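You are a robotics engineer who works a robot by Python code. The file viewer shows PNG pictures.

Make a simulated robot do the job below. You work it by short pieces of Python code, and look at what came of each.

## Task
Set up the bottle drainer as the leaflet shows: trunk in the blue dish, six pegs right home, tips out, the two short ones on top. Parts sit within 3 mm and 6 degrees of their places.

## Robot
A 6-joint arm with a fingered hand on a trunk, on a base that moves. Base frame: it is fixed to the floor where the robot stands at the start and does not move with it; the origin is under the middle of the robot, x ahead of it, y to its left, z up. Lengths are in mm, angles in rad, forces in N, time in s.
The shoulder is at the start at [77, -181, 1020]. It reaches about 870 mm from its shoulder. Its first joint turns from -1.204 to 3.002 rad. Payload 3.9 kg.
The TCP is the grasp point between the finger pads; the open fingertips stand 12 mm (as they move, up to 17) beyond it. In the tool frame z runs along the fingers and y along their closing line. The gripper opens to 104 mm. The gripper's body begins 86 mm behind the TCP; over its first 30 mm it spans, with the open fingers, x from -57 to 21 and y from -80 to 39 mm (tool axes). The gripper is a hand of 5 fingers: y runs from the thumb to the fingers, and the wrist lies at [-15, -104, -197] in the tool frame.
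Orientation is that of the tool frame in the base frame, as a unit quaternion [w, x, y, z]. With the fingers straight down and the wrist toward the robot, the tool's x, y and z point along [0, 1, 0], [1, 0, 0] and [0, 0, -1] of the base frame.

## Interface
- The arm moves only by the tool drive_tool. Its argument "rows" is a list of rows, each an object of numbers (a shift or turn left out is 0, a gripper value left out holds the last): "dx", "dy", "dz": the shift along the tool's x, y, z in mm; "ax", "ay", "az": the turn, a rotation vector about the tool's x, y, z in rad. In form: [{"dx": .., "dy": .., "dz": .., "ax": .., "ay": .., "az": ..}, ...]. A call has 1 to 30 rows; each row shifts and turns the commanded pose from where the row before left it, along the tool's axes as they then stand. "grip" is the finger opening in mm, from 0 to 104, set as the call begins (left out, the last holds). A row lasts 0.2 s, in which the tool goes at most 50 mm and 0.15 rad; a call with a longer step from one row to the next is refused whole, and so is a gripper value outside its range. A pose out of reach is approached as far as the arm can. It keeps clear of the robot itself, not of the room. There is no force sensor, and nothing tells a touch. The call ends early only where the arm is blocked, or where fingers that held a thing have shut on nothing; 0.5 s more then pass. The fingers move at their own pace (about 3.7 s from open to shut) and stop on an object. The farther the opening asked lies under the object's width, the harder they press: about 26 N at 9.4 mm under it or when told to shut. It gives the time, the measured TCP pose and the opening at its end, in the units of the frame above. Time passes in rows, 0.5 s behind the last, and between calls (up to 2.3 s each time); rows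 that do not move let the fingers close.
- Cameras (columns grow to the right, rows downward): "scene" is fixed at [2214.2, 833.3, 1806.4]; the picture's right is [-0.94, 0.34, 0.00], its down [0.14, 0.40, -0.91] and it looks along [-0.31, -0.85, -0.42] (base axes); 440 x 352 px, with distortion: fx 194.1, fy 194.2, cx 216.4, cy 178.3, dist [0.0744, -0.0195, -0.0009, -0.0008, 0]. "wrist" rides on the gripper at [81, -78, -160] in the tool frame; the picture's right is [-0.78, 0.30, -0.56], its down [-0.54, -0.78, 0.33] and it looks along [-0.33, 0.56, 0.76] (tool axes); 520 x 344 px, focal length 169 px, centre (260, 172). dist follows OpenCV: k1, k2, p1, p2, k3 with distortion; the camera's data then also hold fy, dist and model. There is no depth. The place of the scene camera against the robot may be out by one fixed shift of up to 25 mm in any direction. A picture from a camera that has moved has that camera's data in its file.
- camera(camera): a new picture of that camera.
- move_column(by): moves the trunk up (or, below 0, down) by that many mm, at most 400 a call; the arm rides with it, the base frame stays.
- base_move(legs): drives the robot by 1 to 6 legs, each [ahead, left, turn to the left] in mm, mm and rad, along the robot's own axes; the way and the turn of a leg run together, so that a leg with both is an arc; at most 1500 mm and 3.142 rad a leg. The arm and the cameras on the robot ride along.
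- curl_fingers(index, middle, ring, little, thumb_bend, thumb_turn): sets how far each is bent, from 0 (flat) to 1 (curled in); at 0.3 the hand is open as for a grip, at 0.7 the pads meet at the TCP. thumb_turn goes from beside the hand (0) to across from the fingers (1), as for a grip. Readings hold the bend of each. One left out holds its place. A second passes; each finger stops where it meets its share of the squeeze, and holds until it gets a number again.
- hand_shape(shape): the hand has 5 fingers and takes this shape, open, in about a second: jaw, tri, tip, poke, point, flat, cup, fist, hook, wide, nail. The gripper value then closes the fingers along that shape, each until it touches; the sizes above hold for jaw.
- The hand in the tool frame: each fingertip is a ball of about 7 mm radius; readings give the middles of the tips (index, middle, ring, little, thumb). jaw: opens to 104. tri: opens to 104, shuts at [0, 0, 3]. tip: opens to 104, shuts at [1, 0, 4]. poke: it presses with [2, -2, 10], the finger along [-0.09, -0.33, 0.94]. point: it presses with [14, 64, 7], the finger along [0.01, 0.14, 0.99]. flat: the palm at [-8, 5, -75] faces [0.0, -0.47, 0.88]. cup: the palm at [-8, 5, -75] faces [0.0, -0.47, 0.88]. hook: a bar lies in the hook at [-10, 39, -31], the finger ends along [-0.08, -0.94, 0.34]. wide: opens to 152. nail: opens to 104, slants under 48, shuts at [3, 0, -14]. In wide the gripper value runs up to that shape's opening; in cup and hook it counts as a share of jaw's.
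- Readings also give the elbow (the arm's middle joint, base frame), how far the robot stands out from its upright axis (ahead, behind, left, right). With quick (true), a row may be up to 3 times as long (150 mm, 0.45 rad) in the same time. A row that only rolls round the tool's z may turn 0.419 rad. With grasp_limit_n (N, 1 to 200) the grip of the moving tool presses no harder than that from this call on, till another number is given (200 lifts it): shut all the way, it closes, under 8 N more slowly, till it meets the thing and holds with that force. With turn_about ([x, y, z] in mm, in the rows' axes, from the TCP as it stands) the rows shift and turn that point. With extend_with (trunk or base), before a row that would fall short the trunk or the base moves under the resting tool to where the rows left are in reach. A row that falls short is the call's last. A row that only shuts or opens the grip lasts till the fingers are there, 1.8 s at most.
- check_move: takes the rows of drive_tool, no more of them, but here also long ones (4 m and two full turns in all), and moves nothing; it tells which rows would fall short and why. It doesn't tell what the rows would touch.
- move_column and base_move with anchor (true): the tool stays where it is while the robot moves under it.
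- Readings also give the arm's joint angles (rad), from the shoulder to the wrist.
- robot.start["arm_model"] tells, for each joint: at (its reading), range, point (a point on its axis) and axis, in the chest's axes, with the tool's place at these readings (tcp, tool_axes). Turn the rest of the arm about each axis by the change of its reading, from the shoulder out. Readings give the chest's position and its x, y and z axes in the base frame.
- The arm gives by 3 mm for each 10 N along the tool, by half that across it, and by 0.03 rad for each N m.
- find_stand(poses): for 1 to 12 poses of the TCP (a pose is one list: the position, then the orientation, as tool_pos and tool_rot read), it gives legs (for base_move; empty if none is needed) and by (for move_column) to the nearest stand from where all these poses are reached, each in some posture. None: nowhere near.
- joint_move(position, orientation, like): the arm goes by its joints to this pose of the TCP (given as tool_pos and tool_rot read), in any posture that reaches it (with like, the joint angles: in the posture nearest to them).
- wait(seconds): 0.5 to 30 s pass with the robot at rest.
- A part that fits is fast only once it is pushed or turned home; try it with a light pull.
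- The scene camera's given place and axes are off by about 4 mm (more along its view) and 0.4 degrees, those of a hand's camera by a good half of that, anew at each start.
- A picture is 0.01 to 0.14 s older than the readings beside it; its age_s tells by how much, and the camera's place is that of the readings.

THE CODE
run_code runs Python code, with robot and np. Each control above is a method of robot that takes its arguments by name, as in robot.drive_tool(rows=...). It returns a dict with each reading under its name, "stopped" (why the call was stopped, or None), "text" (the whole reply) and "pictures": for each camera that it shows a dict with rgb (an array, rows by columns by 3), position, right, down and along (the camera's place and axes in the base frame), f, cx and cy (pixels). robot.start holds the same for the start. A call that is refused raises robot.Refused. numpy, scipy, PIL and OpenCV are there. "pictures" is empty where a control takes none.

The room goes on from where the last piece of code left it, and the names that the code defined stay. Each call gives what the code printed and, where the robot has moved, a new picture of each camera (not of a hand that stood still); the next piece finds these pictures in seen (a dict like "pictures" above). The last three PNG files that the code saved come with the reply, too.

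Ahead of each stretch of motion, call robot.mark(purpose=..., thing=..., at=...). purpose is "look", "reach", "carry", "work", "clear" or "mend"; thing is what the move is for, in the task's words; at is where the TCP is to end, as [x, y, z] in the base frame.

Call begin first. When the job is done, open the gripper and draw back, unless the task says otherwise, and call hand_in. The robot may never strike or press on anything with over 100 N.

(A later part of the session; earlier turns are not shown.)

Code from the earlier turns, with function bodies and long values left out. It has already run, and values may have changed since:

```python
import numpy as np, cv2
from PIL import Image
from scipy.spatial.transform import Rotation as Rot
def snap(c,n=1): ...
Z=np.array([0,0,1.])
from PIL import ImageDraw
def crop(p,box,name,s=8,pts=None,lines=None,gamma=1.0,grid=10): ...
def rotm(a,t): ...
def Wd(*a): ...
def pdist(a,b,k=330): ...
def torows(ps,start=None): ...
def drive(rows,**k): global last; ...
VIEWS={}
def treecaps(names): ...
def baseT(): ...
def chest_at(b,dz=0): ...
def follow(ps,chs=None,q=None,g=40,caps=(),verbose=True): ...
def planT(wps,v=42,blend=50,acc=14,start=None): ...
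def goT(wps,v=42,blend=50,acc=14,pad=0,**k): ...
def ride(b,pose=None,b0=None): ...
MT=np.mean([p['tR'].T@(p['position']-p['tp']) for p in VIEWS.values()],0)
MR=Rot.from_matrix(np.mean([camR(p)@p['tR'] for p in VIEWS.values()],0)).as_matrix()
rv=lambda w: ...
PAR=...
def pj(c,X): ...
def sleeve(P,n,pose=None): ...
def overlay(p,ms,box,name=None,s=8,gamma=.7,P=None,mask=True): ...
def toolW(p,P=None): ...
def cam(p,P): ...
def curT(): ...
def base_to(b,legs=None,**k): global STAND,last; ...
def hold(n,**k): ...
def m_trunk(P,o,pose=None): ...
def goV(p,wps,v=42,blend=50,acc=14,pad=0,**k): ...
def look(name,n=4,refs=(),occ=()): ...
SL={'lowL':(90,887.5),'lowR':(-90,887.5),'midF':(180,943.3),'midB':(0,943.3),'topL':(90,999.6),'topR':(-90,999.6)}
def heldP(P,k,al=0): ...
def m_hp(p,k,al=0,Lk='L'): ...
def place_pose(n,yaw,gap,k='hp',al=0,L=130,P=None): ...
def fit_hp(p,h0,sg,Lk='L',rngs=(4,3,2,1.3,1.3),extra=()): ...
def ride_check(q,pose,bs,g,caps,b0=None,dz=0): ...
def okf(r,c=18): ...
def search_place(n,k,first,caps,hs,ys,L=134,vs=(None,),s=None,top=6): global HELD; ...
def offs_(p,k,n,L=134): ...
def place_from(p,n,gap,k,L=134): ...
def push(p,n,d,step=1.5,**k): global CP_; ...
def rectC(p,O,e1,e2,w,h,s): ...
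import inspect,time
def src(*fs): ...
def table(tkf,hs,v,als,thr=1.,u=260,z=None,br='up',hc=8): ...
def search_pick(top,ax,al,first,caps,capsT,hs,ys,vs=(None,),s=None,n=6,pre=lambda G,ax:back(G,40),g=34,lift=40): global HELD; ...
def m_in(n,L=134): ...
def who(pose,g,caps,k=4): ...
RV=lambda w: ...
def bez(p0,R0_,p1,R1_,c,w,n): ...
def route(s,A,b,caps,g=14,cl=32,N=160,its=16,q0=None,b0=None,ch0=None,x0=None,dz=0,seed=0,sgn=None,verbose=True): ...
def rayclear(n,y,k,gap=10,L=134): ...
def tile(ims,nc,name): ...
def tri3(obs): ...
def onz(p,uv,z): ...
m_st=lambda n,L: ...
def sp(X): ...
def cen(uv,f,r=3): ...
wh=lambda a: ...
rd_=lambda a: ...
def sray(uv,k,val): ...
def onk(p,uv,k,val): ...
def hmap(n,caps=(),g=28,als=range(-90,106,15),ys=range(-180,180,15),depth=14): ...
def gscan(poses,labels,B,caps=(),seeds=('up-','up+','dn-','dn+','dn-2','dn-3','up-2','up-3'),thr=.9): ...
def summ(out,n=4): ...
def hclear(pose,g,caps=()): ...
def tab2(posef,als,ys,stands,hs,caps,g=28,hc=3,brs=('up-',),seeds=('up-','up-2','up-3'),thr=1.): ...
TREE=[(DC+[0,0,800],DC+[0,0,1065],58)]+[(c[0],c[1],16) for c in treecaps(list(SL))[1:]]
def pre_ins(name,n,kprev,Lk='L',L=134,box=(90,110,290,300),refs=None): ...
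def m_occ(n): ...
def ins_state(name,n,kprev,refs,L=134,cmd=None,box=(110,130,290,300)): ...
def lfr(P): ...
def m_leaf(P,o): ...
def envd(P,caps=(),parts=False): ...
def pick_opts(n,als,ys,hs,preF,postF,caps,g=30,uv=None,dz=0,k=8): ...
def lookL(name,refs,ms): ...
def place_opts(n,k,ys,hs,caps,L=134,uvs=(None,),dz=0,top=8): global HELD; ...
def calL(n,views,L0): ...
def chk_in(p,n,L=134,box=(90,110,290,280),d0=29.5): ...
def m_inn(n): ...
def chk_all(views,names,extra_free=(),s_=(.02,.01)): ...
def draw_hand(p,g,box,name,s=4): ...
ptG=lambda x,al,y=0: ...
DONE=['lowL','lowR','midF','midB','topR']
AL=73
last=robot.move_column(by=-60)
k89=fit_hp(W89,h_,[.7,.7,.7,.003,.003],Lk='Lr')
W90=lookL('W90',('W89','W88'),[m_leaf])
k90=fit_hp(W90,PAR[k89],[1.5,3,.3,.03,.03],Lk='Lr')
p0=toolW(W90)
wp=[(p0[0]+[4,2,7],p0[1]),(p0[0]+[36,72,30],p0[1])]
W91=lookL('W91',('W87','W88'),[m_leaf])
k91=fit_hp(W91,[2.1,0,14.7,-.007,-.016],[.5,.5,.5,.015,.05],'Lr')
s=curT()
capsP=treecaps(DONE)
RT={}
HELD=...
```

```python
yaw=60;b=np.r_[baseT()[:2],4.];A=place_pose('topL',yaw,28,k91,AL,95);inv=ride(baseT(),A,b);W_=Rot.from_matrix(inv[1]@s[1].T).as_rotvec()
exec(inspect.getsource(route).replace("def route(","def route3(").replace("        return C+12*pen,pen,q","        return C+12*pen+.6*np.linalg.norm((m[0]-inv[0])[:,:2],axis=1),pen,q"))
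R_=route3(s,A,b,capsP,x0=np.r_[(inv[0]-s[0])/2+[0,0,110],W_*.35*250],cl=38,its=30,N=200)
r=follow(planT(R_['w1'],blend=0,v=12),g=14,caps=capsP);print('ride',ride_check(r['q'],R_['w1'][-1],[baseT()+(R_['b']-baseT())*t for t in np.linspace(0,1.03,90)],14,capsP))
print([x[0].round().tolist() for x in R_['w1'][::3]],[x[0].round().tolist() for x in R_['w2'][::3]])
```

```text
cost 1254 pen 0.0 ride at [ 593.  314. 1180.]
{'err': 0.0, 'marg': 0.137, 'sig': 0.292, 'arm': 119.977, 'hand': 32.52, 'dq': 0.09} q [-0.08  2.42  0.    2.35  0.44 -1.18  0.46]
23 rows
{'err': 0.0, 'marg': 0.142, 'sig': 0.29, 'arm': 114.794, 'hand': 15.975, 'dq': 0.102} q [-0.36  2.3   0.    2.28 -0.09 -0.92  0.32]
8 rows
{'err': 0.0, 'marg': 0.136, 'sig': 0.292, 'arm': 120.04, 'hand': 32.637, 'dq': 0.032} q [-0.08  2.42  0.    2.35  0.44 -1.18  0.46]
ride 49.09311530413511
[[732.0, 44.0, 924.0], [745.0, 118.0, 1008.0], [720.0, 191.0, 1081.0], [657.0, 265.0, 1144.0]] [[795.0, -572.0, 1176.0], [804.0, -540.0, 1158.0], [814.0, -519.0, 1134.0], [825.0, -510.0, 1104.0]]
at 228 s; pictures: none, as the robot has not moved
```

```python
goT(R_['w1'],blend=0,v=40,acc=9)
base_to(R_['b'])
REF2=('W62','W82','W83','W47','W42','W9','W10','W72')
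W92=look('W92',6,REF2,occ=TREE);k92=fit_hp(W92,PAR[k91],[.3,.5,.3,.02,.05],'Lr',rngs=(3,2,1.3,1.3))
overlay(W92,[m_hp(W92,k92,AL,'Lr'),m_trunk],(40,80,330,330),'b.png',4,.6)
assert np.abs(PAR[k92]-PAR[k91])[3:].max()<.07
w2=R_['w2'][1:-1]+[place_pose('topL',yaw,28,k92,AL,95),place_pose('topL',yaw,12,k92,AL,95)]
r=follow(planT(w2[:-1],blend=8,v=12,start=toolW(W92)),g=14,caps=capsP);assert okf(r,10) and r['marg']>.08
goV(W92,w2,blend=8,v=30,acc=7)
W93=look('W93',8,REF2+('W92',),occ=TREE);k93=fit_hp(W93,PAR[k92],[.3,.5,.3,.02,.05],'Lr',rngs=(2,1.3,1.3))
ms=chk_all([W92,W93],DONE);offs_(W93,k93,'topL',95)
overlay(W93,ms+[m_hp(W93,k93,AL,'Lr')],(60,80,290,300),'a.png',6,.6)
```

```text
t 233.2 stop None uvz [ 594.2  312.8 1182.9] gap 13.7 q [-0.073, 2.421, 0.0, 2.36, 0.442, -1.19, 0.457] cz 1138.4
t 237.3 stop None uvz [ 797.  -579.6 1183.1] gap 13.7 q [-0.075, 2.419, 0.0, 2.36, 0.442, -1.19, 0.456] cz 1139.7
base [ 254.6 -234.8    5.2]
e_W92 [-0.4576, -1.1325, 1.2761, 0.0013, 0.0013, -0.0003] +- [0.286 0.271 0.363 0.    0.001 0.001]
edges 0 med px 0 patches 45 1.0585468568875838
hpW92 [2.2632, 0.268, 14.9024, 0.0042, -0.0219] +- [0.285 0.231 0.141 0.01  0.006]
edges 58 med px 0.08498542591779364 patches 0 0
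{'err': 0.0, 'marg': 0.125, 'sig': 0.28, 'arm': 115.069, 'hand': 16.073, 'dq': 0.047} q [-0.36  2.25  0.    2.29 -0.1  -0.95  0.28]
t 240.6 stop None uvz [ 830.9 -517.7 1066.1] gap 13.7 q [-0.384, 2.203, 0.0, 2.288, -0.14, -0.962, 0.251] cz 1139.7
e_W93 [2.4001, -1.0853, 2.5273, 0.001, -0.001, 0.0033] +- [0.215 0.215 0.333 0.    0.001 0.001]
edges 0 med px 0 patches 79 0.5453102802166829
hpW93 [2.3106, 0.2705, 14.8818, 0.0093, -0.0214] +- [0.283 0.238 0.136 0.01  0.006]
edges 58 med px 0.14242689022942506 patches 0 0
inlowL [28.3252, -0.0035, -0.0342] +- [0.361 0.01  0.003]
inlowR [28.3787, 0.0043, -0.0302] +- [0.22  0.005 0.008]
inmidF [28.7857, 0.0034, -0.0335] +- [0.24  0.002 0.001]
inmidB [29.0985, -0.0063, -0.029] +- [0.363 0.003 0.006]
intopR [30.0041, -0.0087, -0.0287] +- [0.207 0.006 0.005]
tp [831.1696, -625.5195, 1057.7603] +- [0.226 0.189 0.24 ]
tr [0.0013, -0.0015, -0.021] +- [0.001 0.001 0.002]
edges 1022 med px 0.1744470299809743 patches 124 0.710996376013372
topL gap 14.31 lateral [ 0.317  0.174 -0.15 ] angle deg [ 0.184  0.093 -0.081]
at 241 s; pictures: scene, wrist, b.png, a.png
```

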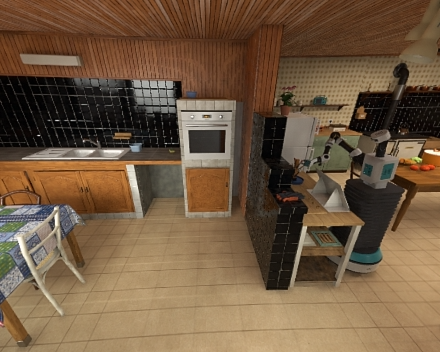

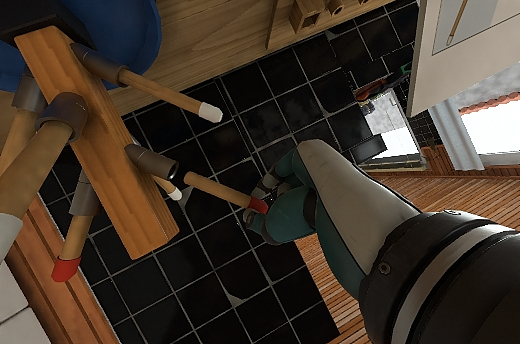

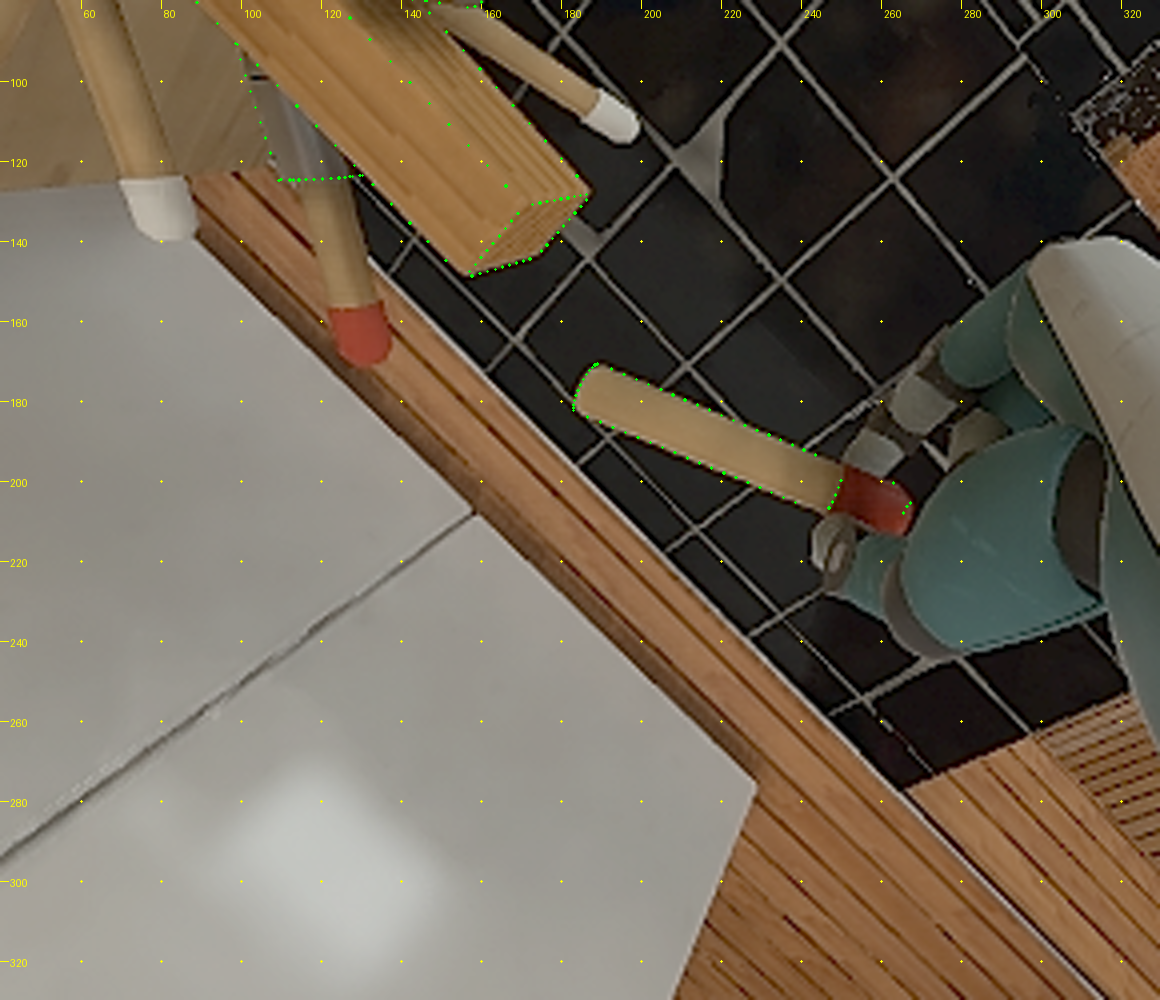

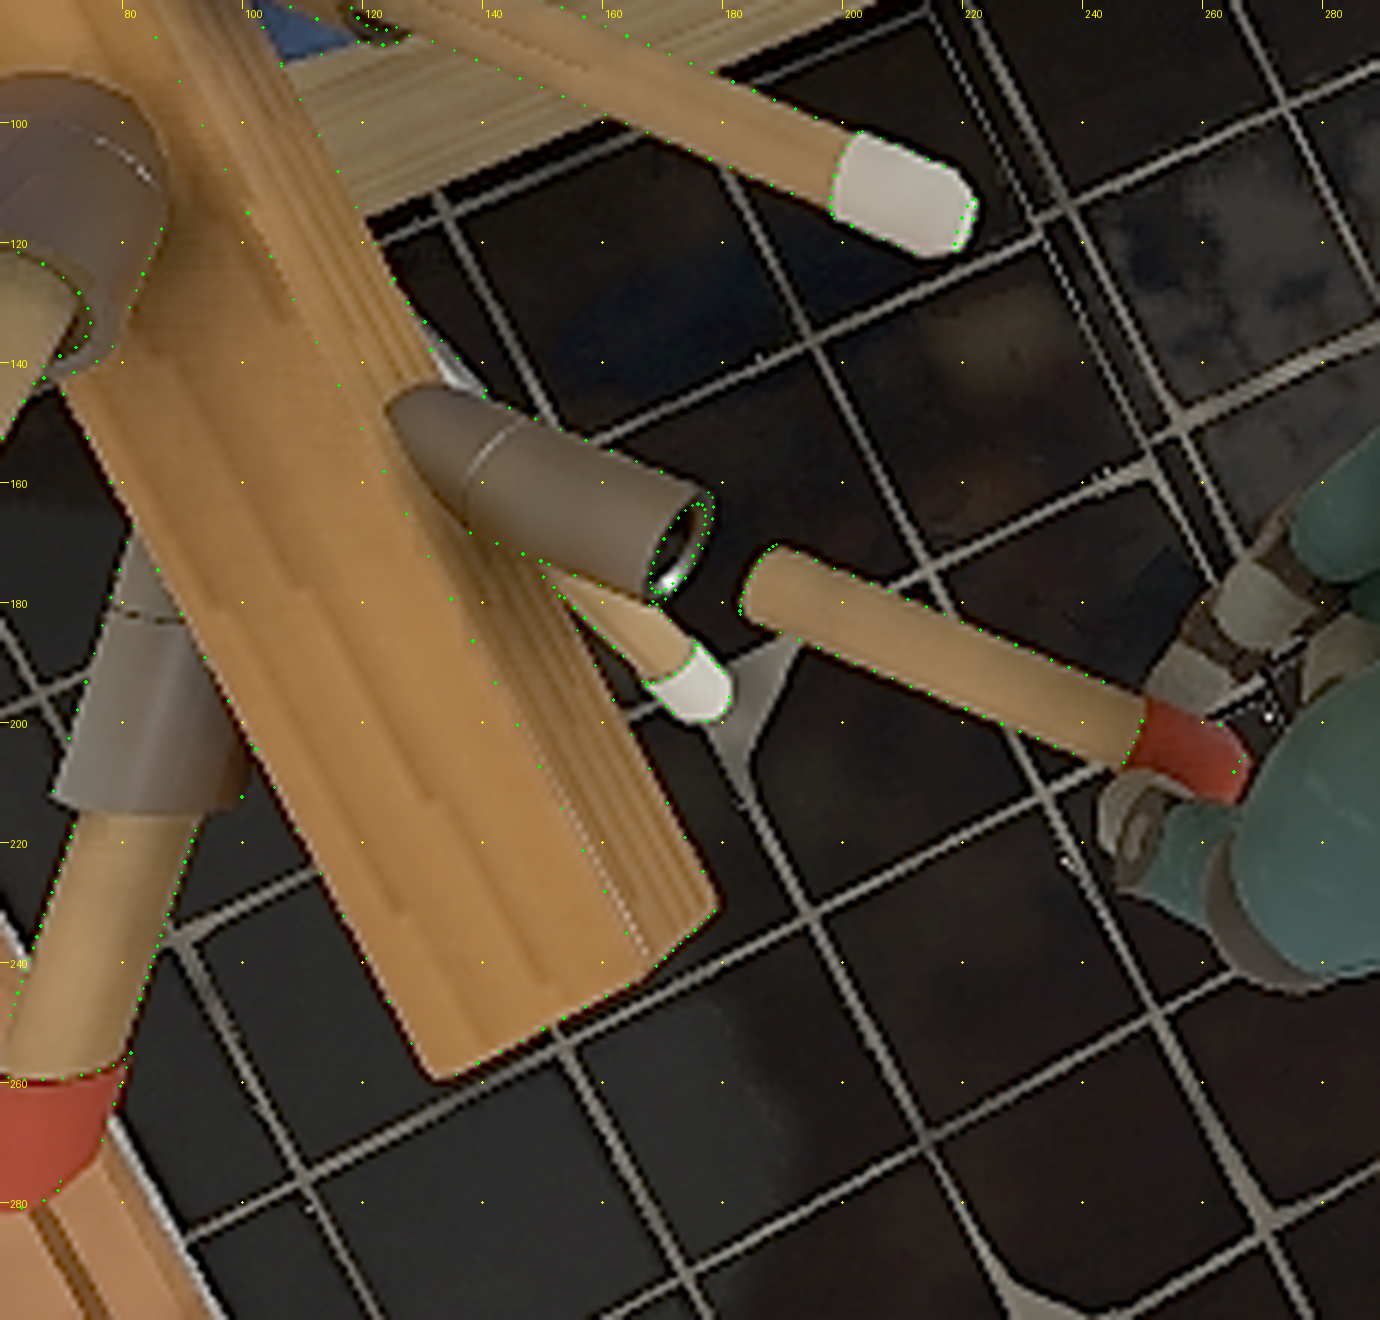

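```python
h0=PAR[k93].copy();h0[0]=2.15;h0[3]=0.;fit_hp(W93,h0,[.05,.5,.3,.0005,.05],'Lr',rngs=(1.3,1.3));offs_(W93,k93,'topL',95)
ps=[place_from(W93,'topL',g,k93,95) for g in (10,5,2,-.5,-3,-6,-10,-14)]
drive(torows(ps,toolW(W93)));CP_=ps[-1][0]
W94,k94=ins_state('W94','topL',k93,('W93','W92')+REF2[:4],L=95,cmd=CP_,box=(90,110,290,280));offs_(W94,k94,'topL',95)
```

```text
hpW93 [2.1531, 0.3011, 14.9086, 0.0, -0.0168] +- [0.05  0.222 0.135 0.    0.005]
edges 58 med px 0.16534178100995475 patches 0 0
topL gap 14.34 lateral [ 1.299  0.082 -0.089] angle deg [ 0.143 -0.363  0.3  ]
t 242.6 stop None uvz [ 829.7 -538.8 1044.2] gap 13.7 q [-0.422, 2.103, 0.0, 2.26, -0.194, -0.948, 0.199] cz 1139.7
e_W94 [2.0017, 1.3448, 2.8413, 0.002, -0.0019, 0.0004] +- [0.207 0.273 0.33  0.    0.001 0.001]
edges 0 med px 0 patches 40 0.5218178729634455
hpW94 [2.3664, 0.1432, 14.9703, -0.006, -0.0102] +- [0.798 0.369 0.221 0.013 0.007]
tp [830.9253, -625.2772, 1057.8422] +- [0.268 0.152 0.08 ]
tr [0.0013, -0.0025, -0.0222] +- [0.001 0.002 0.002]
edges 363 med px 0.18948191404520118 patches 0 0
depth 14.85 dish [ 830.066 -624.327  834.232   -0.004] arm gives -0.68 [-0.176 -0.972 -0.078]
topL gap -14.85 lateral [-0.033 -0.241  0.202] angle deg [ 0.384 -0.154  0.123]
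at 243 s; pictures: scene, wrist, a.png
```

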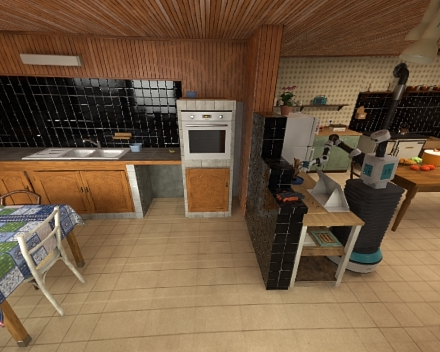

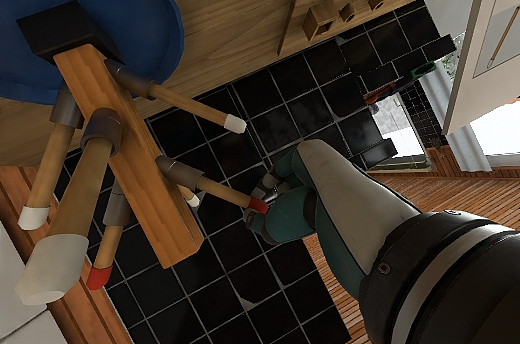

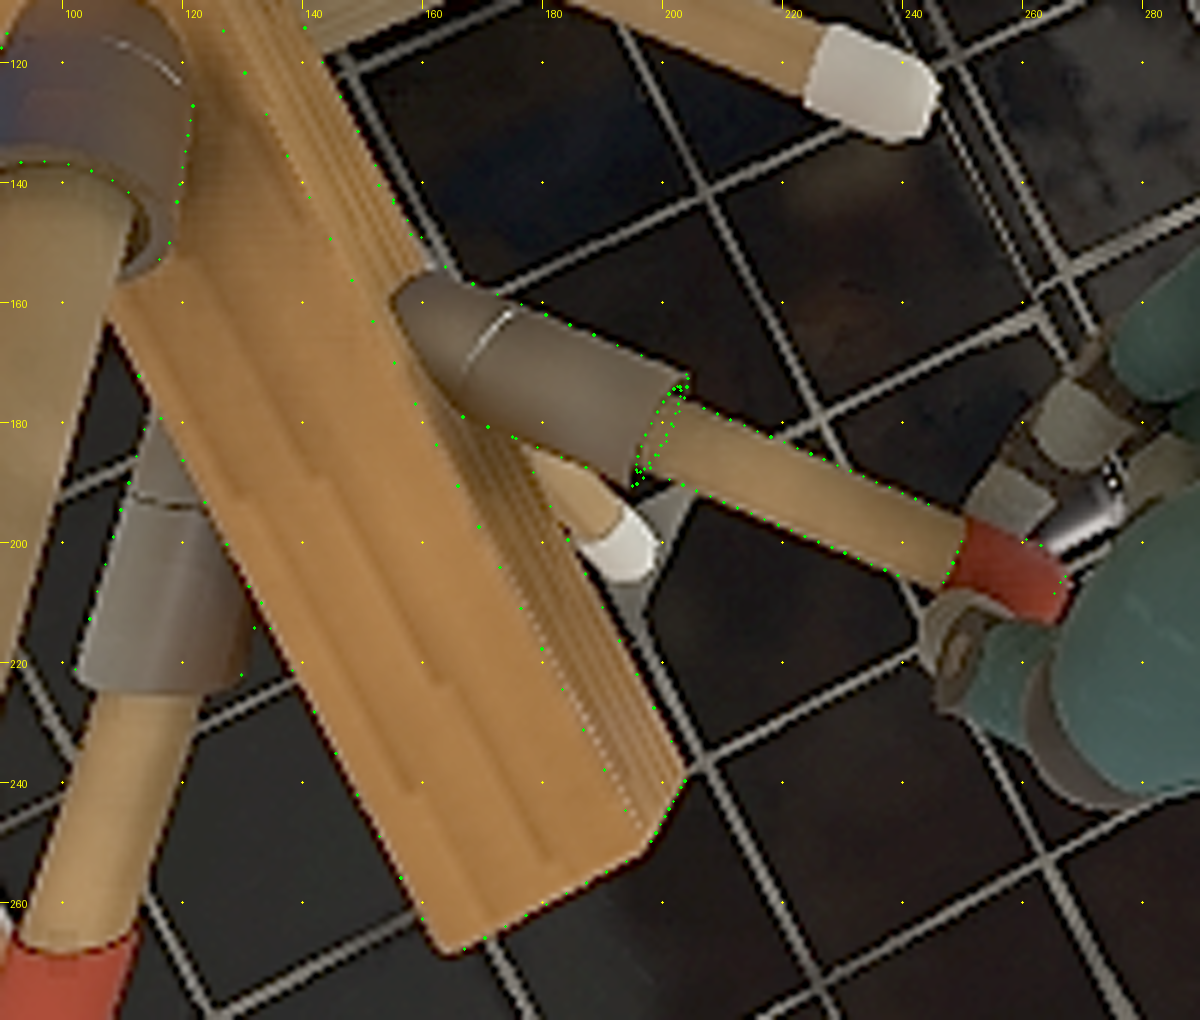

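```python
axS=sleeve(PAR,'topL')[1]
robot.mark(purpose='work',thing='short peg',at=Wd(*(CP_-axS*15)).tolist())
push(W94,'topL',18.5,step=3,grip=0)
W95,k95=ins_state('W95','topL',k94,('W94','W93','W92')+REF2[:4],L=95,cmd=CP_,box=(90,110,290,280));print(last['fingertips'])
```

```text
t 244.2 stop None uvz [ 829.  -547.  1031.9] gap 13.7 q [-0.452, 2.044, 0.0, 2.234, -0.25, -0.934, 0.182] cz 1138.5
e_W95 [1.8356, -0.938, 1.7804, 0.0013, -0.0015, -0.0004] +- [0.131 0.144 0.286 0.    0.001 0.   ]
edges 0 med px 0 patches 89 0.6079542277317256
hpW95 [2.3349, 0.1463, 16.4645, -0.0344, -0.0282] +- [0.839 0.408 0.22  0.019 0.011]
tp [831.3519, -627.4957, 1058.1783] +- [0.298 0.138 0.08 ]
tr [0.0079, -0.0016, -0.0177] +- [0.001 0.002 0.003]
edges 358 med px 0.1870796144565602 patches 0 0
depth 29.68 dish [ 830.472 -625.006  834.233   -0.003] arm gives 0.85 [-0.836  0.4    0.778]
[[1.2, 11.6, 3.7], [-8.5, -2.4, -59.0], [-25.3, -5.3, -65.2], [-37.4, -6.0, -70.5], [-0.5, -13.5, 1.8]]
at 244 s; pictures: scene, wrist, a.png
```

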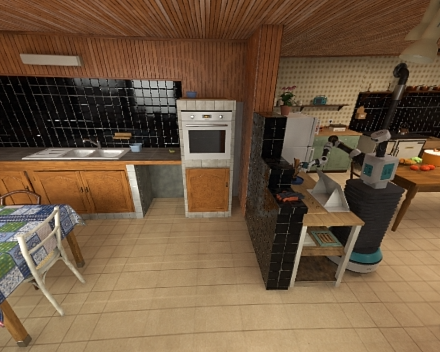

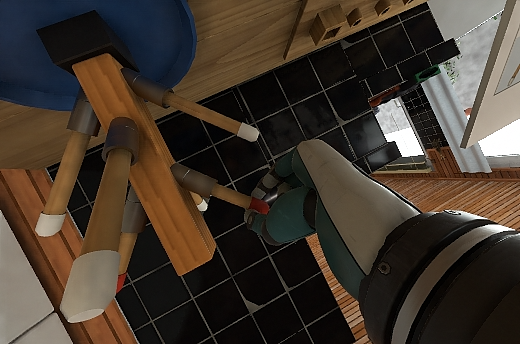

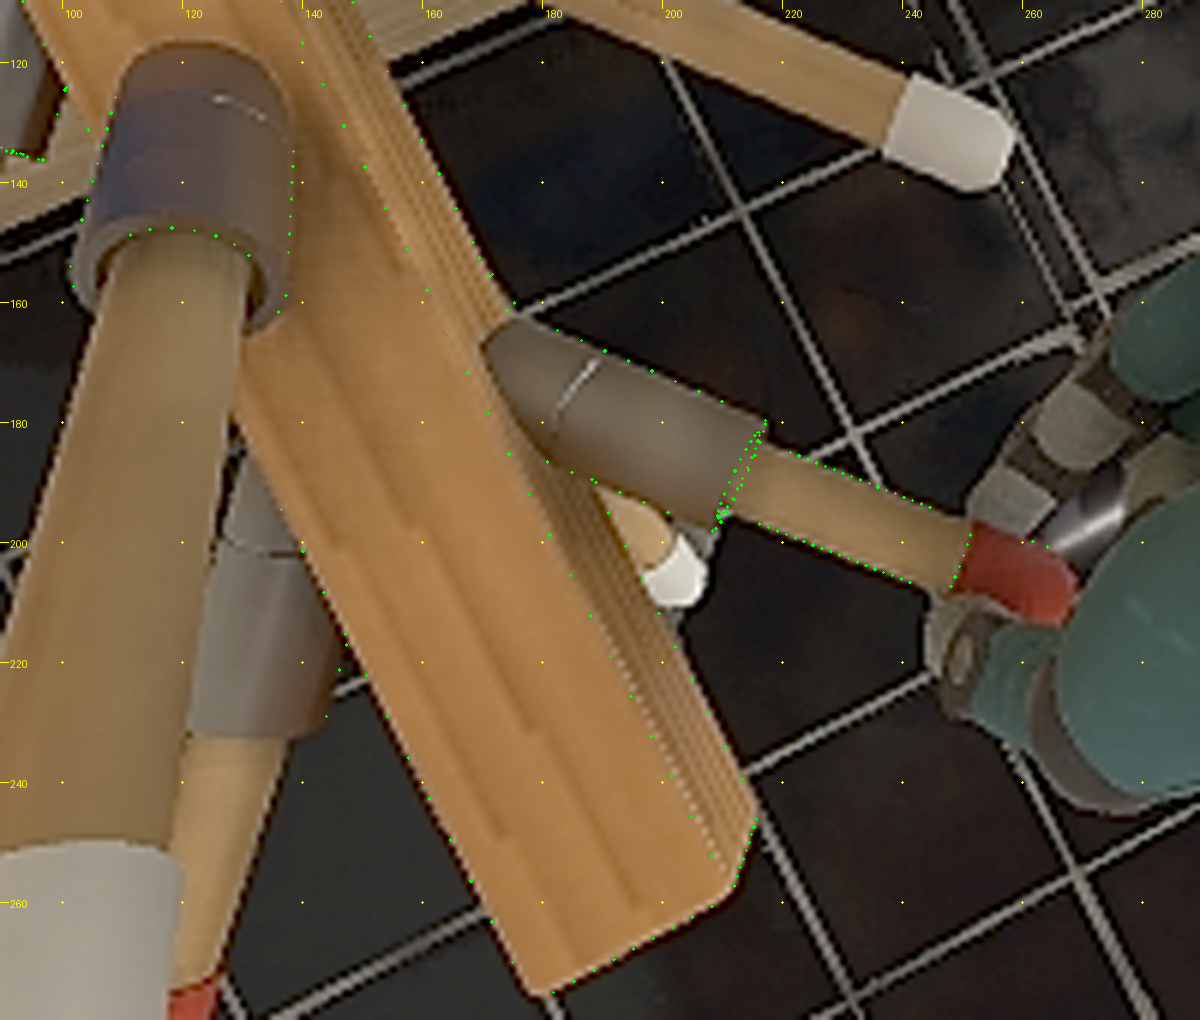

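```python
p0=toolW(W95);HELD=None;DONE=list(SL);caps=treecaps(DONE)
out1=(p0[0]+axS*34-p0[1][:,2]*10,p0[1])
robot.mark(purpose='clear',thing='bottle drainer',at=Wd(770,-530,1190).tolist())
hold(1,grip=36)
W96=look('W96',8,('W94','W93','W92')+REF2[:4],occ=TREE)
ms=chk_all([W96],DONE,s_=(.015,.005));overlay(W96,ms,(20,0,300,330),'a.png',4,.6)
p0=toolW(W96);q1=follow(planT([out1],start=p0,v=6),g=36,caps=treecaps([n for n in DONE if n!='topL']))['q']
TP=np.array([sleeve(PAR,n)[0]+sleeve(PAR,n)[1]*(105 if n[0]!='t' else 65) for n in SL]+[[830,-625,820]]);res=[]
for u in(740,770,800):
  for v in(-580,-550,-520):
    for z in(1160,1190):
      for a in(0,15,30):
        for b_ in(0,-15,-30):
          E=(np.array([u,v,z],float),rotm(Z,np.radians(b_))@rotm(np.array([0,1.,0]),np.radians(a))@p0[1]);c=(E[0]+E[1]@(MT+PAR['mt']),rv(PAR['mr'])@MR@E[1].T);uv=pj(c,TP)
          if uv.min()<5 or uv[:,1].max()>338 or hclear(E,36,caps)<100: continue
          ps=planT([E],start=out1,v=25);r=follow(ps,q=q1,g=36,caps=caps,verbose=False)
          if okf(r,18) and r['marg']>.1: res.append((round(pdist(out1,E)),u,v,z,a,b_,round(r['marg'],2),round(hclear(E,36,caps)),E))
res.sort(key=lambda x:x[0]);print([x[:8] for x in res[:8]])
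```

```text
t 245.7 stop None uvz [ 829.3 -549.4 1030.2] gap 37.8 q [-0.454, 2.044, 0.0, 2.234, -0.246, -0.934, 0.182] cz 1138.8
e_W96 [1.6525, 0.19, 2.2423, 0.0007, 0.0001, 0.0004] +- [0.135 0.149 0.299 0.    0.001 0.   ]
edges 0 med px 0 patches 87 0.5479799604346968
inlowL [28.3048, -0.0012, -0.0334] +- [0.161 0.008 0.002]
inlowR [28.4548, 0.0059, -0.036] +- [0.257 0.005 0.004]
inmidF [28.3174, -0.0035, -0.0361] +- [0.194 0.003 0.003]
inmidB [28.7251, -0.0101, -0.0342] +- [0.635 0.004 0.005]
intopL [29.583, 0.0047, -0.0318] +- [0.242 0.014 0.003]
intopR [30.2865, 0.0056, -0.0338] +- [0.463 0.01  0.004]
tp [831.6285, -626.0215, 1058.3185] +- [0.251 0.156 0.209]
tr [0.0012, -0.0003, -0.0161] +- [0.001 0.002 0.002]
edges 647 med px 0.09464127213208992 patches 87 0.5331687733287045
{'err': 0.0, 'marg': 0.21, 'sig': 0.239, 'arm': 96.421, 'hand': 32.288, 'dq': 0.018} q [-0.4   2.15  0.    2.3  -0.16 -0.98  0.21]
[]
at 246 s; pictures: scene, wrist, a.png
```

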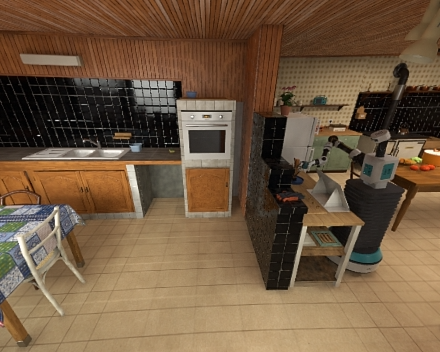

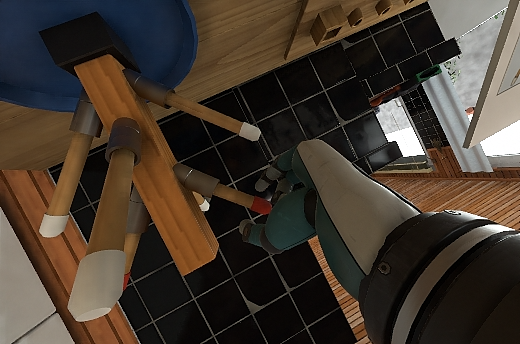

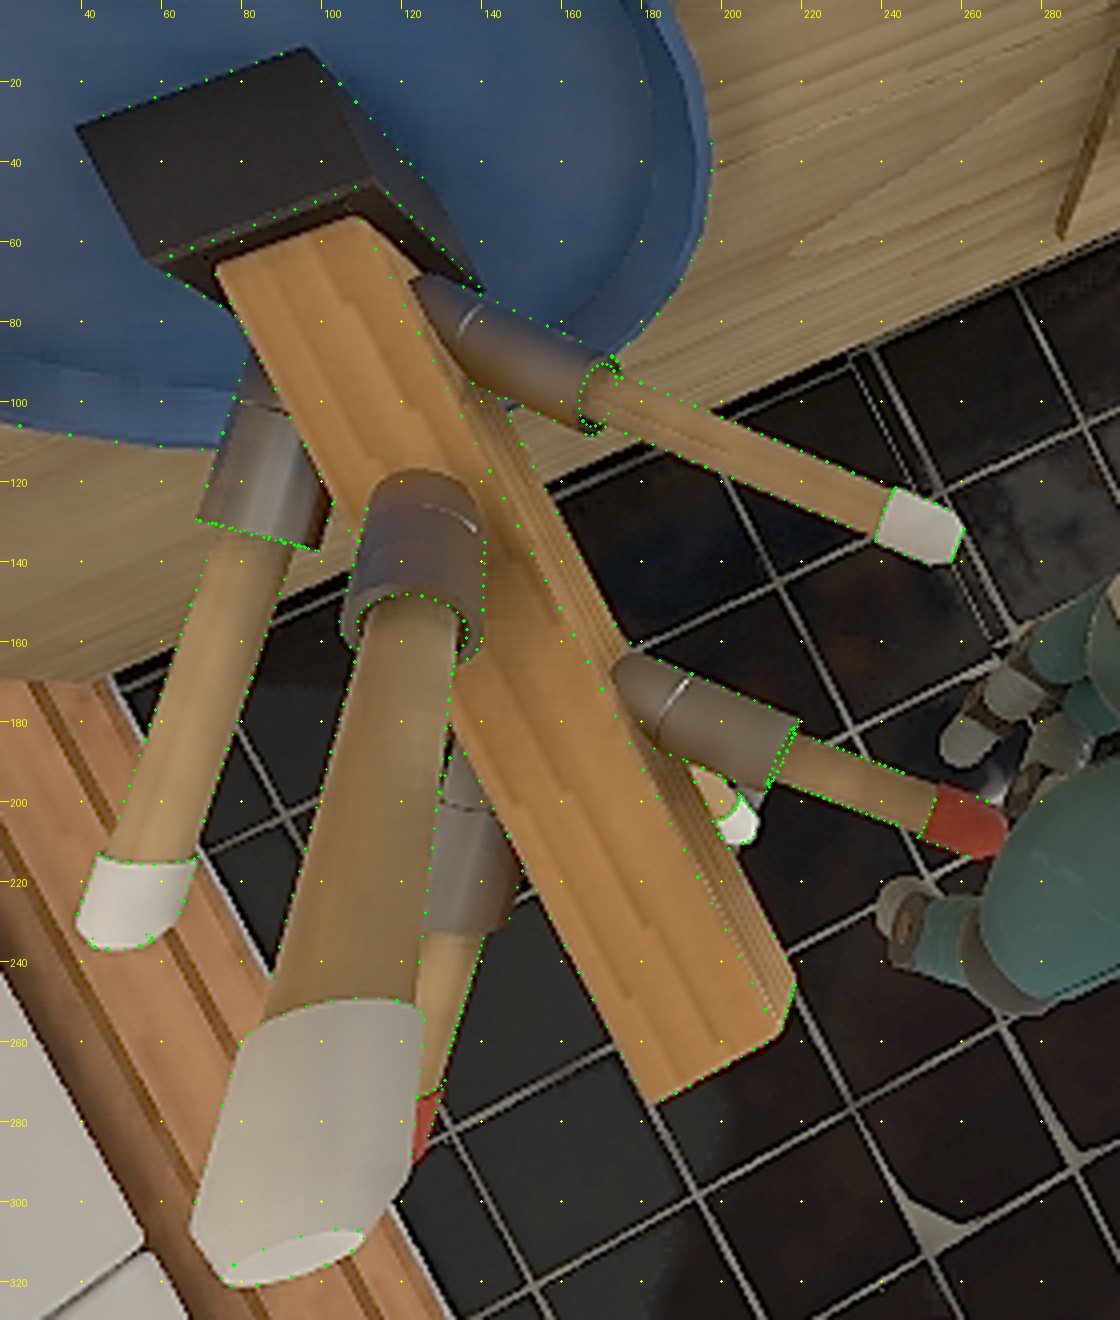

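```python
c=cam(W96,PAR);box=(30,5,150,100);im=crop(W96,box,None,11,gamma=.4,grid=10);d=ImageDraw.Draw(im);tp_,R_t=PAR['tp'],rv(PAR['tr']);w,w2,L_=PAR['tw']
for z,col in((828,(255,0,0)),(832,(0,255,0)),(836,(0,128,255))):
    X=np.array([tp_+R_t@[-w,t*w2,z-tp_[2]] for t in np.linspace(-1,1,12)]+[tp_+R_t@[t*w,w2,z-tp_[2]] for t in np.linspace(-1,1,12)])
    for uv in pj(c,X): x,y=(uv[0]-box[0]+.5)*11,(uv[1]-box[1]+.5)*11;d.ellipse([x-2,y-2,x+2,y+2],fill=col)
im.save('a.png');print(PAR['dd'],PAR['dp'],PAR['tw'])
# leaflet, rectified from the first views
O_,Rl,e,n=lfr(PAR);yy,xx=np.mgrid[0:1212,0:1680];X=O_+n*PAR['ls'][7]+e*(303-yy[...,None]/4)-Rl[:,1]*xx[...,None]/4
for nm in('W1','W2'):
    v=VIEWS[nm];uv=pj(cam(v,PAR),X).astype(np.float32);Image.fromarray(cv2.remap(v['rgb'],uv[...,0],uv[...,1],cv2.INTER_CUBIC)).save('l%s.png'%nm)
```

```text
[ 22.195  12.114 800.101 108.937 816.458 796.395   3.569] [ 830.472 -625.006  834.233   -0.003] [ 17.261  17.196 229.562]
at 246 s; pictures: a.png, lW1.png, lW2.png
```

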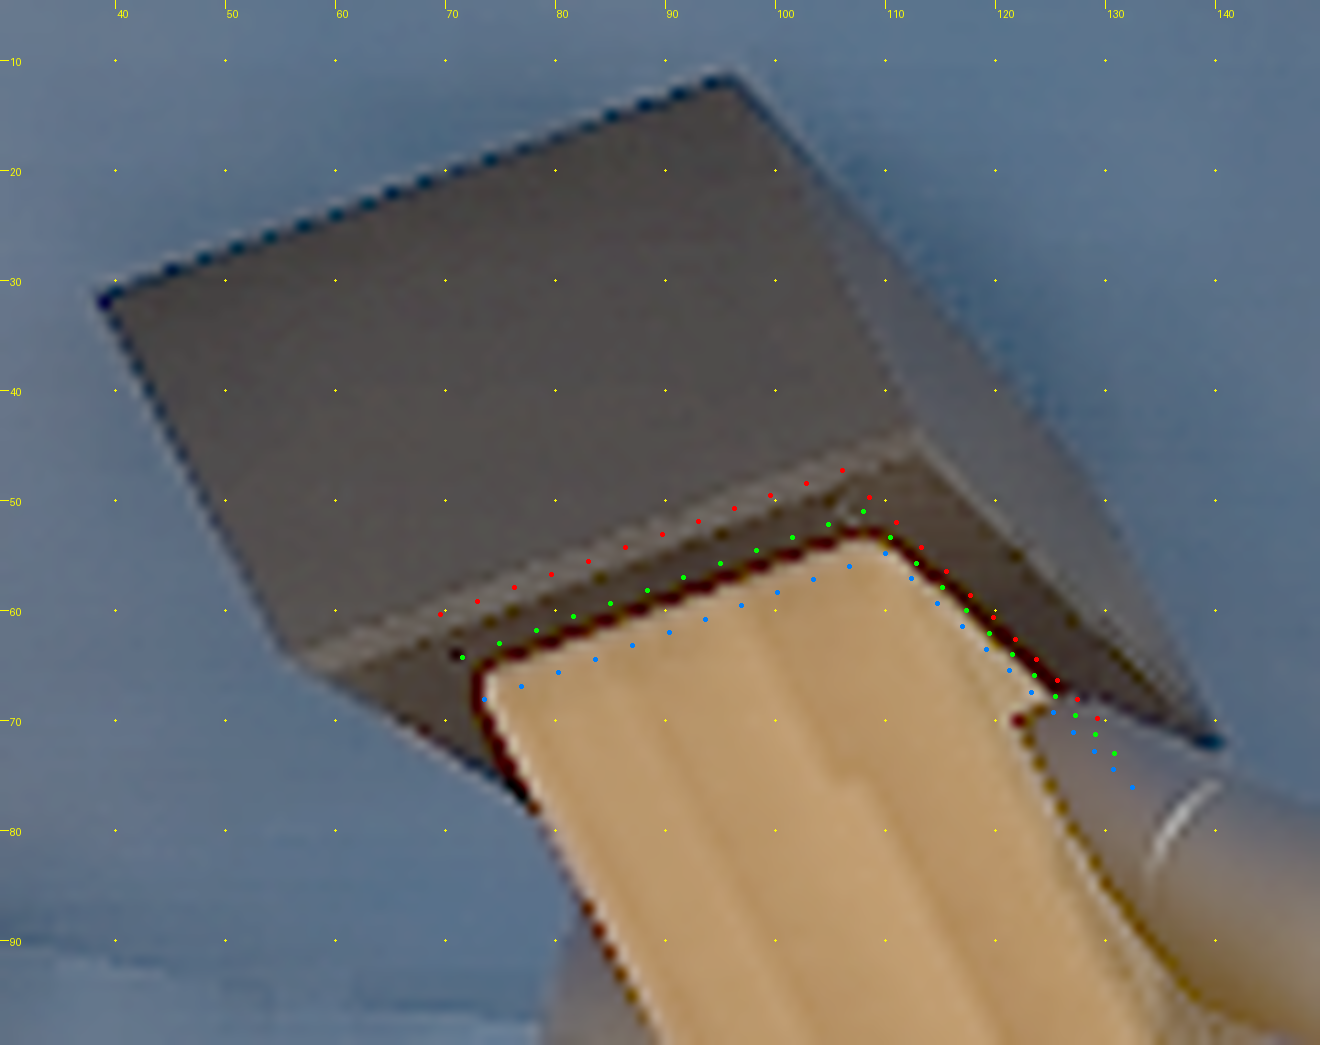

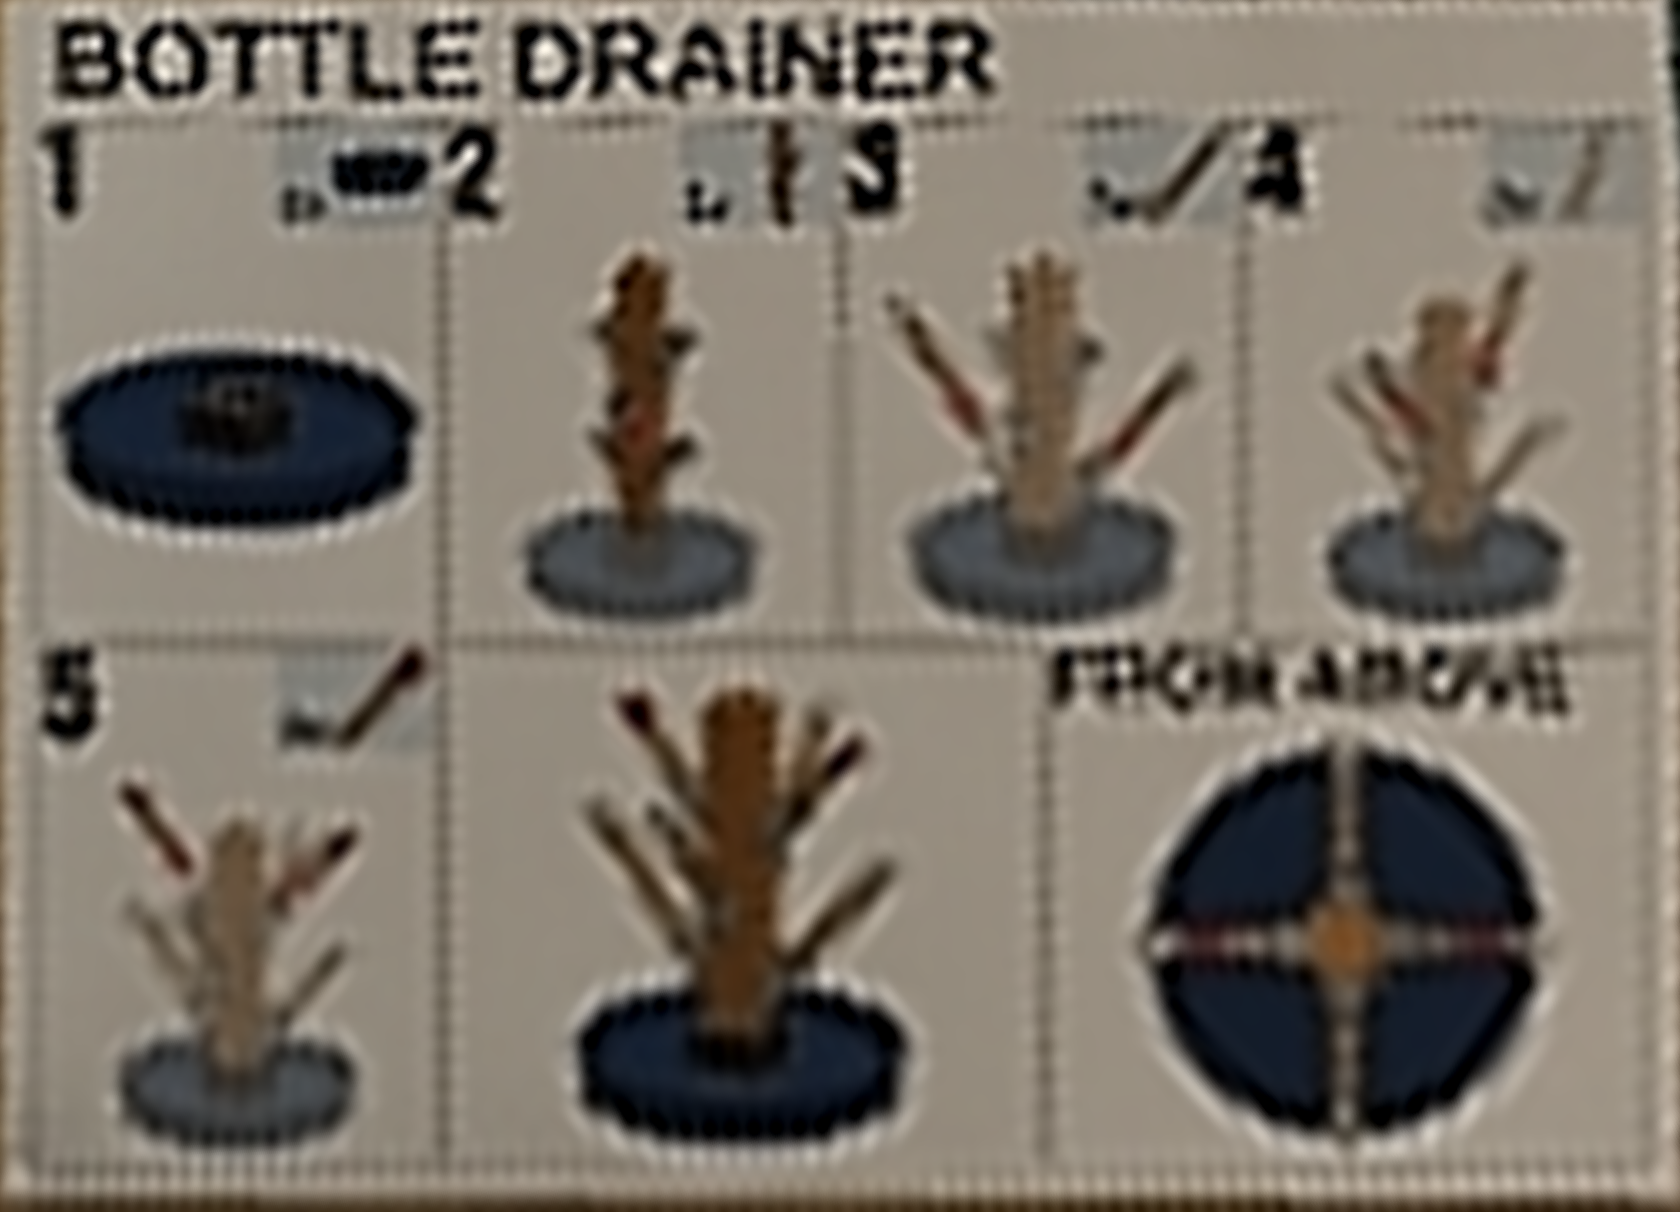

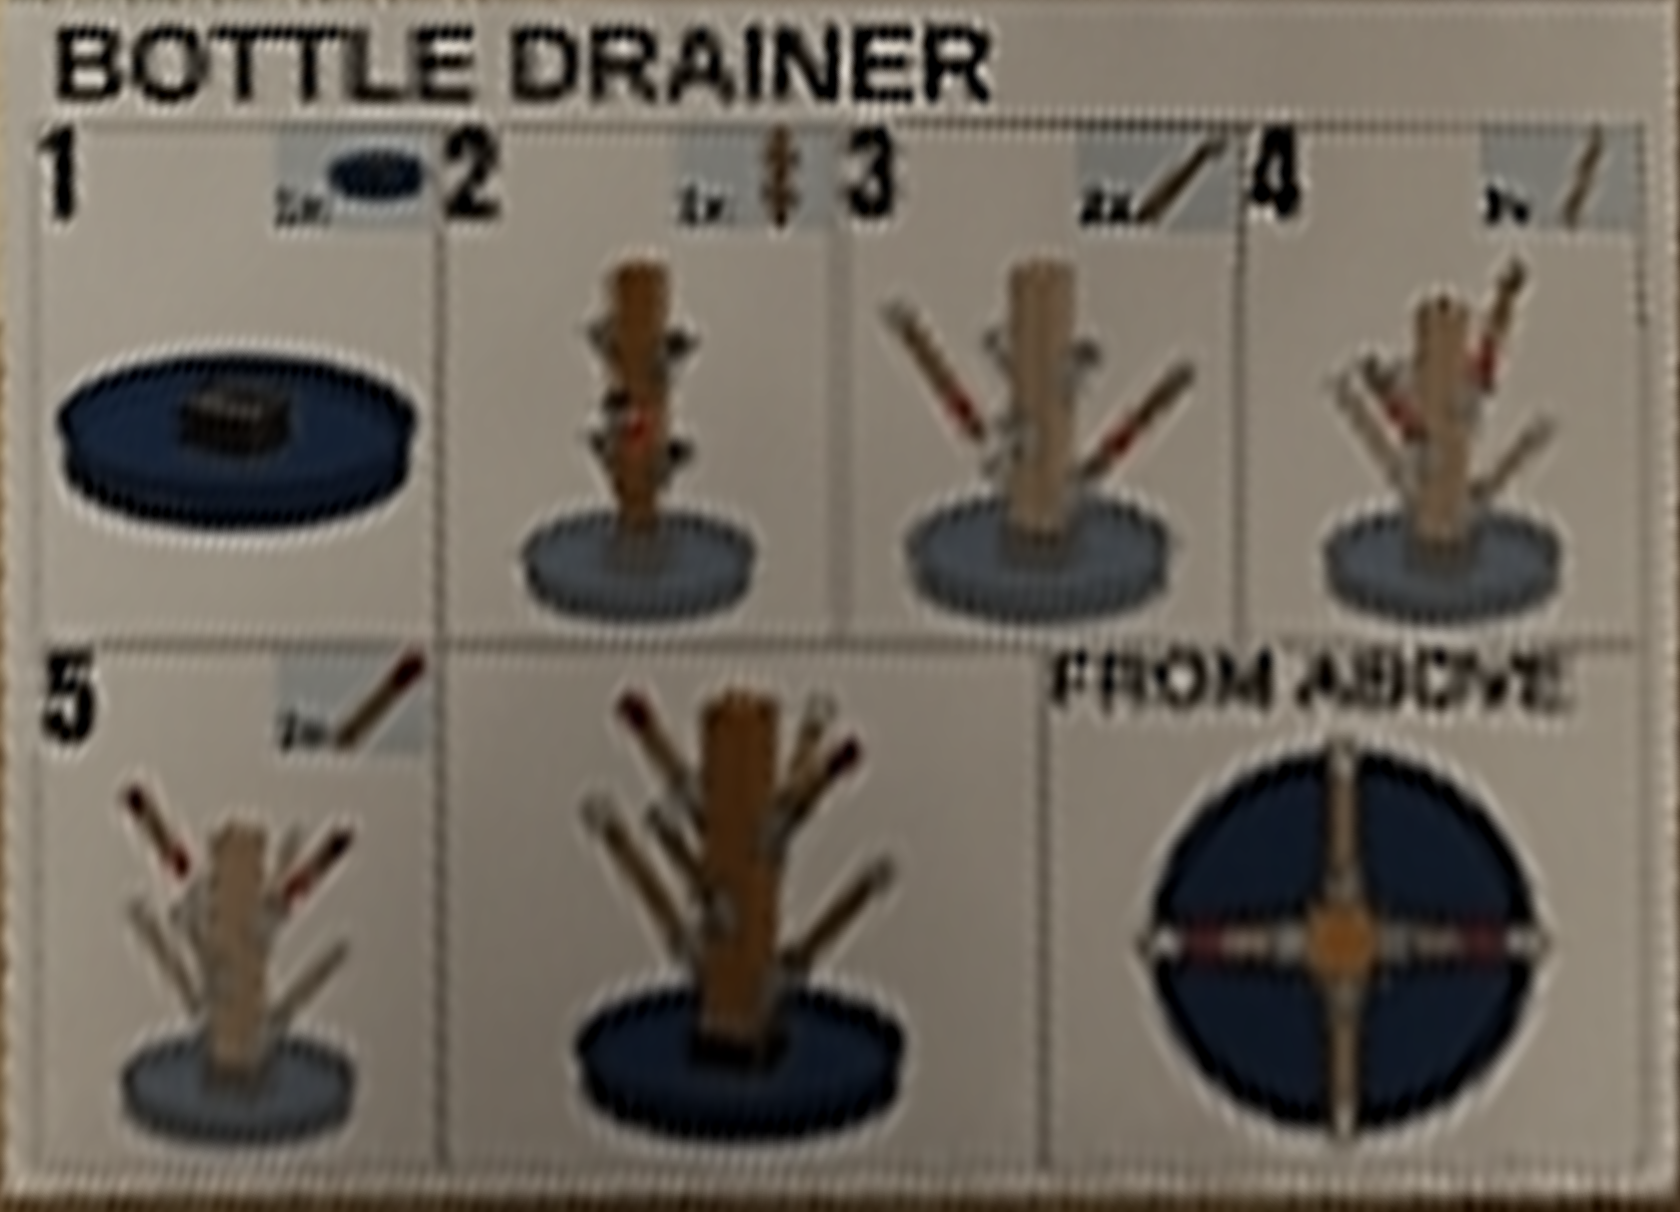

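```python
res=[]
for u in(790,820,850):
  for v in(-560,-530,-500):
    for z in(1190,1215):
      for a in(0,15,30):
          E=(np.array([u,v,z],float),rotm(np.array([0,1.,0]),np.radians(a))@p0[1])
          if hclear(E,36,caps)<105: continue
          r=follow(planT([E],start=out1,v=20),q=q1,g=36,caps=caps,verbose=False);c=(E[0]+E[1]@(MT+PAR['mt']),rv(PAR['mr'])@MR@E[1].T);uv=pj(c,TP)
          if okf(r,16) and r['marg']>.1: res.append((round(pdist(out1,E))+10*int((uv.min(1)<5).sum()),u,v,z,a,round(r['marg'],2),round(hclear(E,36,caps)),int((uv.min(1)<5).sum()),E))
res.sort(key=lambda x:x[0]);print([x[:8] for x in res[:5]]);E=res[0][-1]
robot.mark(purpose='clear',thing='bottle drainer',at=Wd(*E[0]).tolist())
goV(W96,[out1,E],blend=12,v=34,acc=9)
W97=look('W97',8,('W92','W96','W93')+REF2[:4],occ=TREE)
ms=chk_all([W97],DONE,s_=(.015,.005));ms=chk_all([W96,W97],DONE);overlay(W97,ms,(0,0,330,300),'a.png',4,.6)
crop(snap('scene',16),(260,120,380,230),'s.png',9,grid=50)
```

```text
[(131, 820, -530, 1190, 15, np.float64(0.14), 110, 0), (135, 790, -530, 1190, 15, np.float64(0.11), 114, 0), (160, 790, -530, 1215, 15, np.float64(0.11), 138, 0), (161, 820, -530, 1190, 0, np.float64(0.17), 110, 3), (163, 820, -500, 1190, 0, np.float64(0.16), 112, 3)]
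t 248.0 stop None uvz [ 820.1 -529.6 1187.7] gap 37.8 q [0.094, 2.431, 0.0, 2.285, 0.864, -0.562, -0.342] cz 1139.1
e_W97 [0.5931, 0.2141, 1.1307, -0.0009, -0.0002, 0.0024] +- [0.123 0.115 0.167 0.    0.001 0.   ]
edges 0 med px 0 patches 105 0.6748791480914473
inlowL [28.147, -0.0052, -0.0356] +- [0.586 0.006 0.005]
inlowR [28.2568, 0.0076, -0.0351] +- [0.239 0.004 0.005]
inmidF [27.9867, -0.0021, -0.0352] +- [1.383 0.006 0.003]
inmidB [28.4218, -0.009, -0.0339] +- [0.311 0.003 0.005]
intopL [29.4313, 0.0055, -0.0359] +- [0.5   0.009 0.004]
intopR [29.467, 0.0027, -0.0344] +- [0.208 0.005 0.005]
tp [831.9179, -626.2483, 1056.5312] +- [0.344 0.222 0.336]
tr [0.0021, -0.0001, -0.0184] +- [0.001 0.002 0.002]
edges 776 med px 0.08607256650586474 patches 105 0.6834460541500376
inlowL [28.348, -0.0019, -0.0318] +- [0.142 0.003 0.002]
inlowR [28.6844, 0.0053, -0.0314] +- [0.124 0.002 0.002]
inmidF [28.4702, 0.0001, -0.0336] +- [0.122 0.002 0.001]
inmidB [29.2568, -0.0077, -0.0285] +- [0.265 0.002 0.004]
intopL [29.6128, 0.0151, -0.0305] +- [0.193 0.005 0.002]
intopR [30.1281, -0.0038, -0.0293] +- [0.159 0.005 0.004]
tp [831.2565, -625.7669, 1058.1631] +- [0.182 0.124 0.148]
tr [0.001, -0.001, -0.0189] +- [0.001 0.001 0.001]
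edges 1416 med px 0.16161190276178977 patches 192 0.6523608178875864
at 248 s; pictures: scene, wrist, a.png, s.png
```

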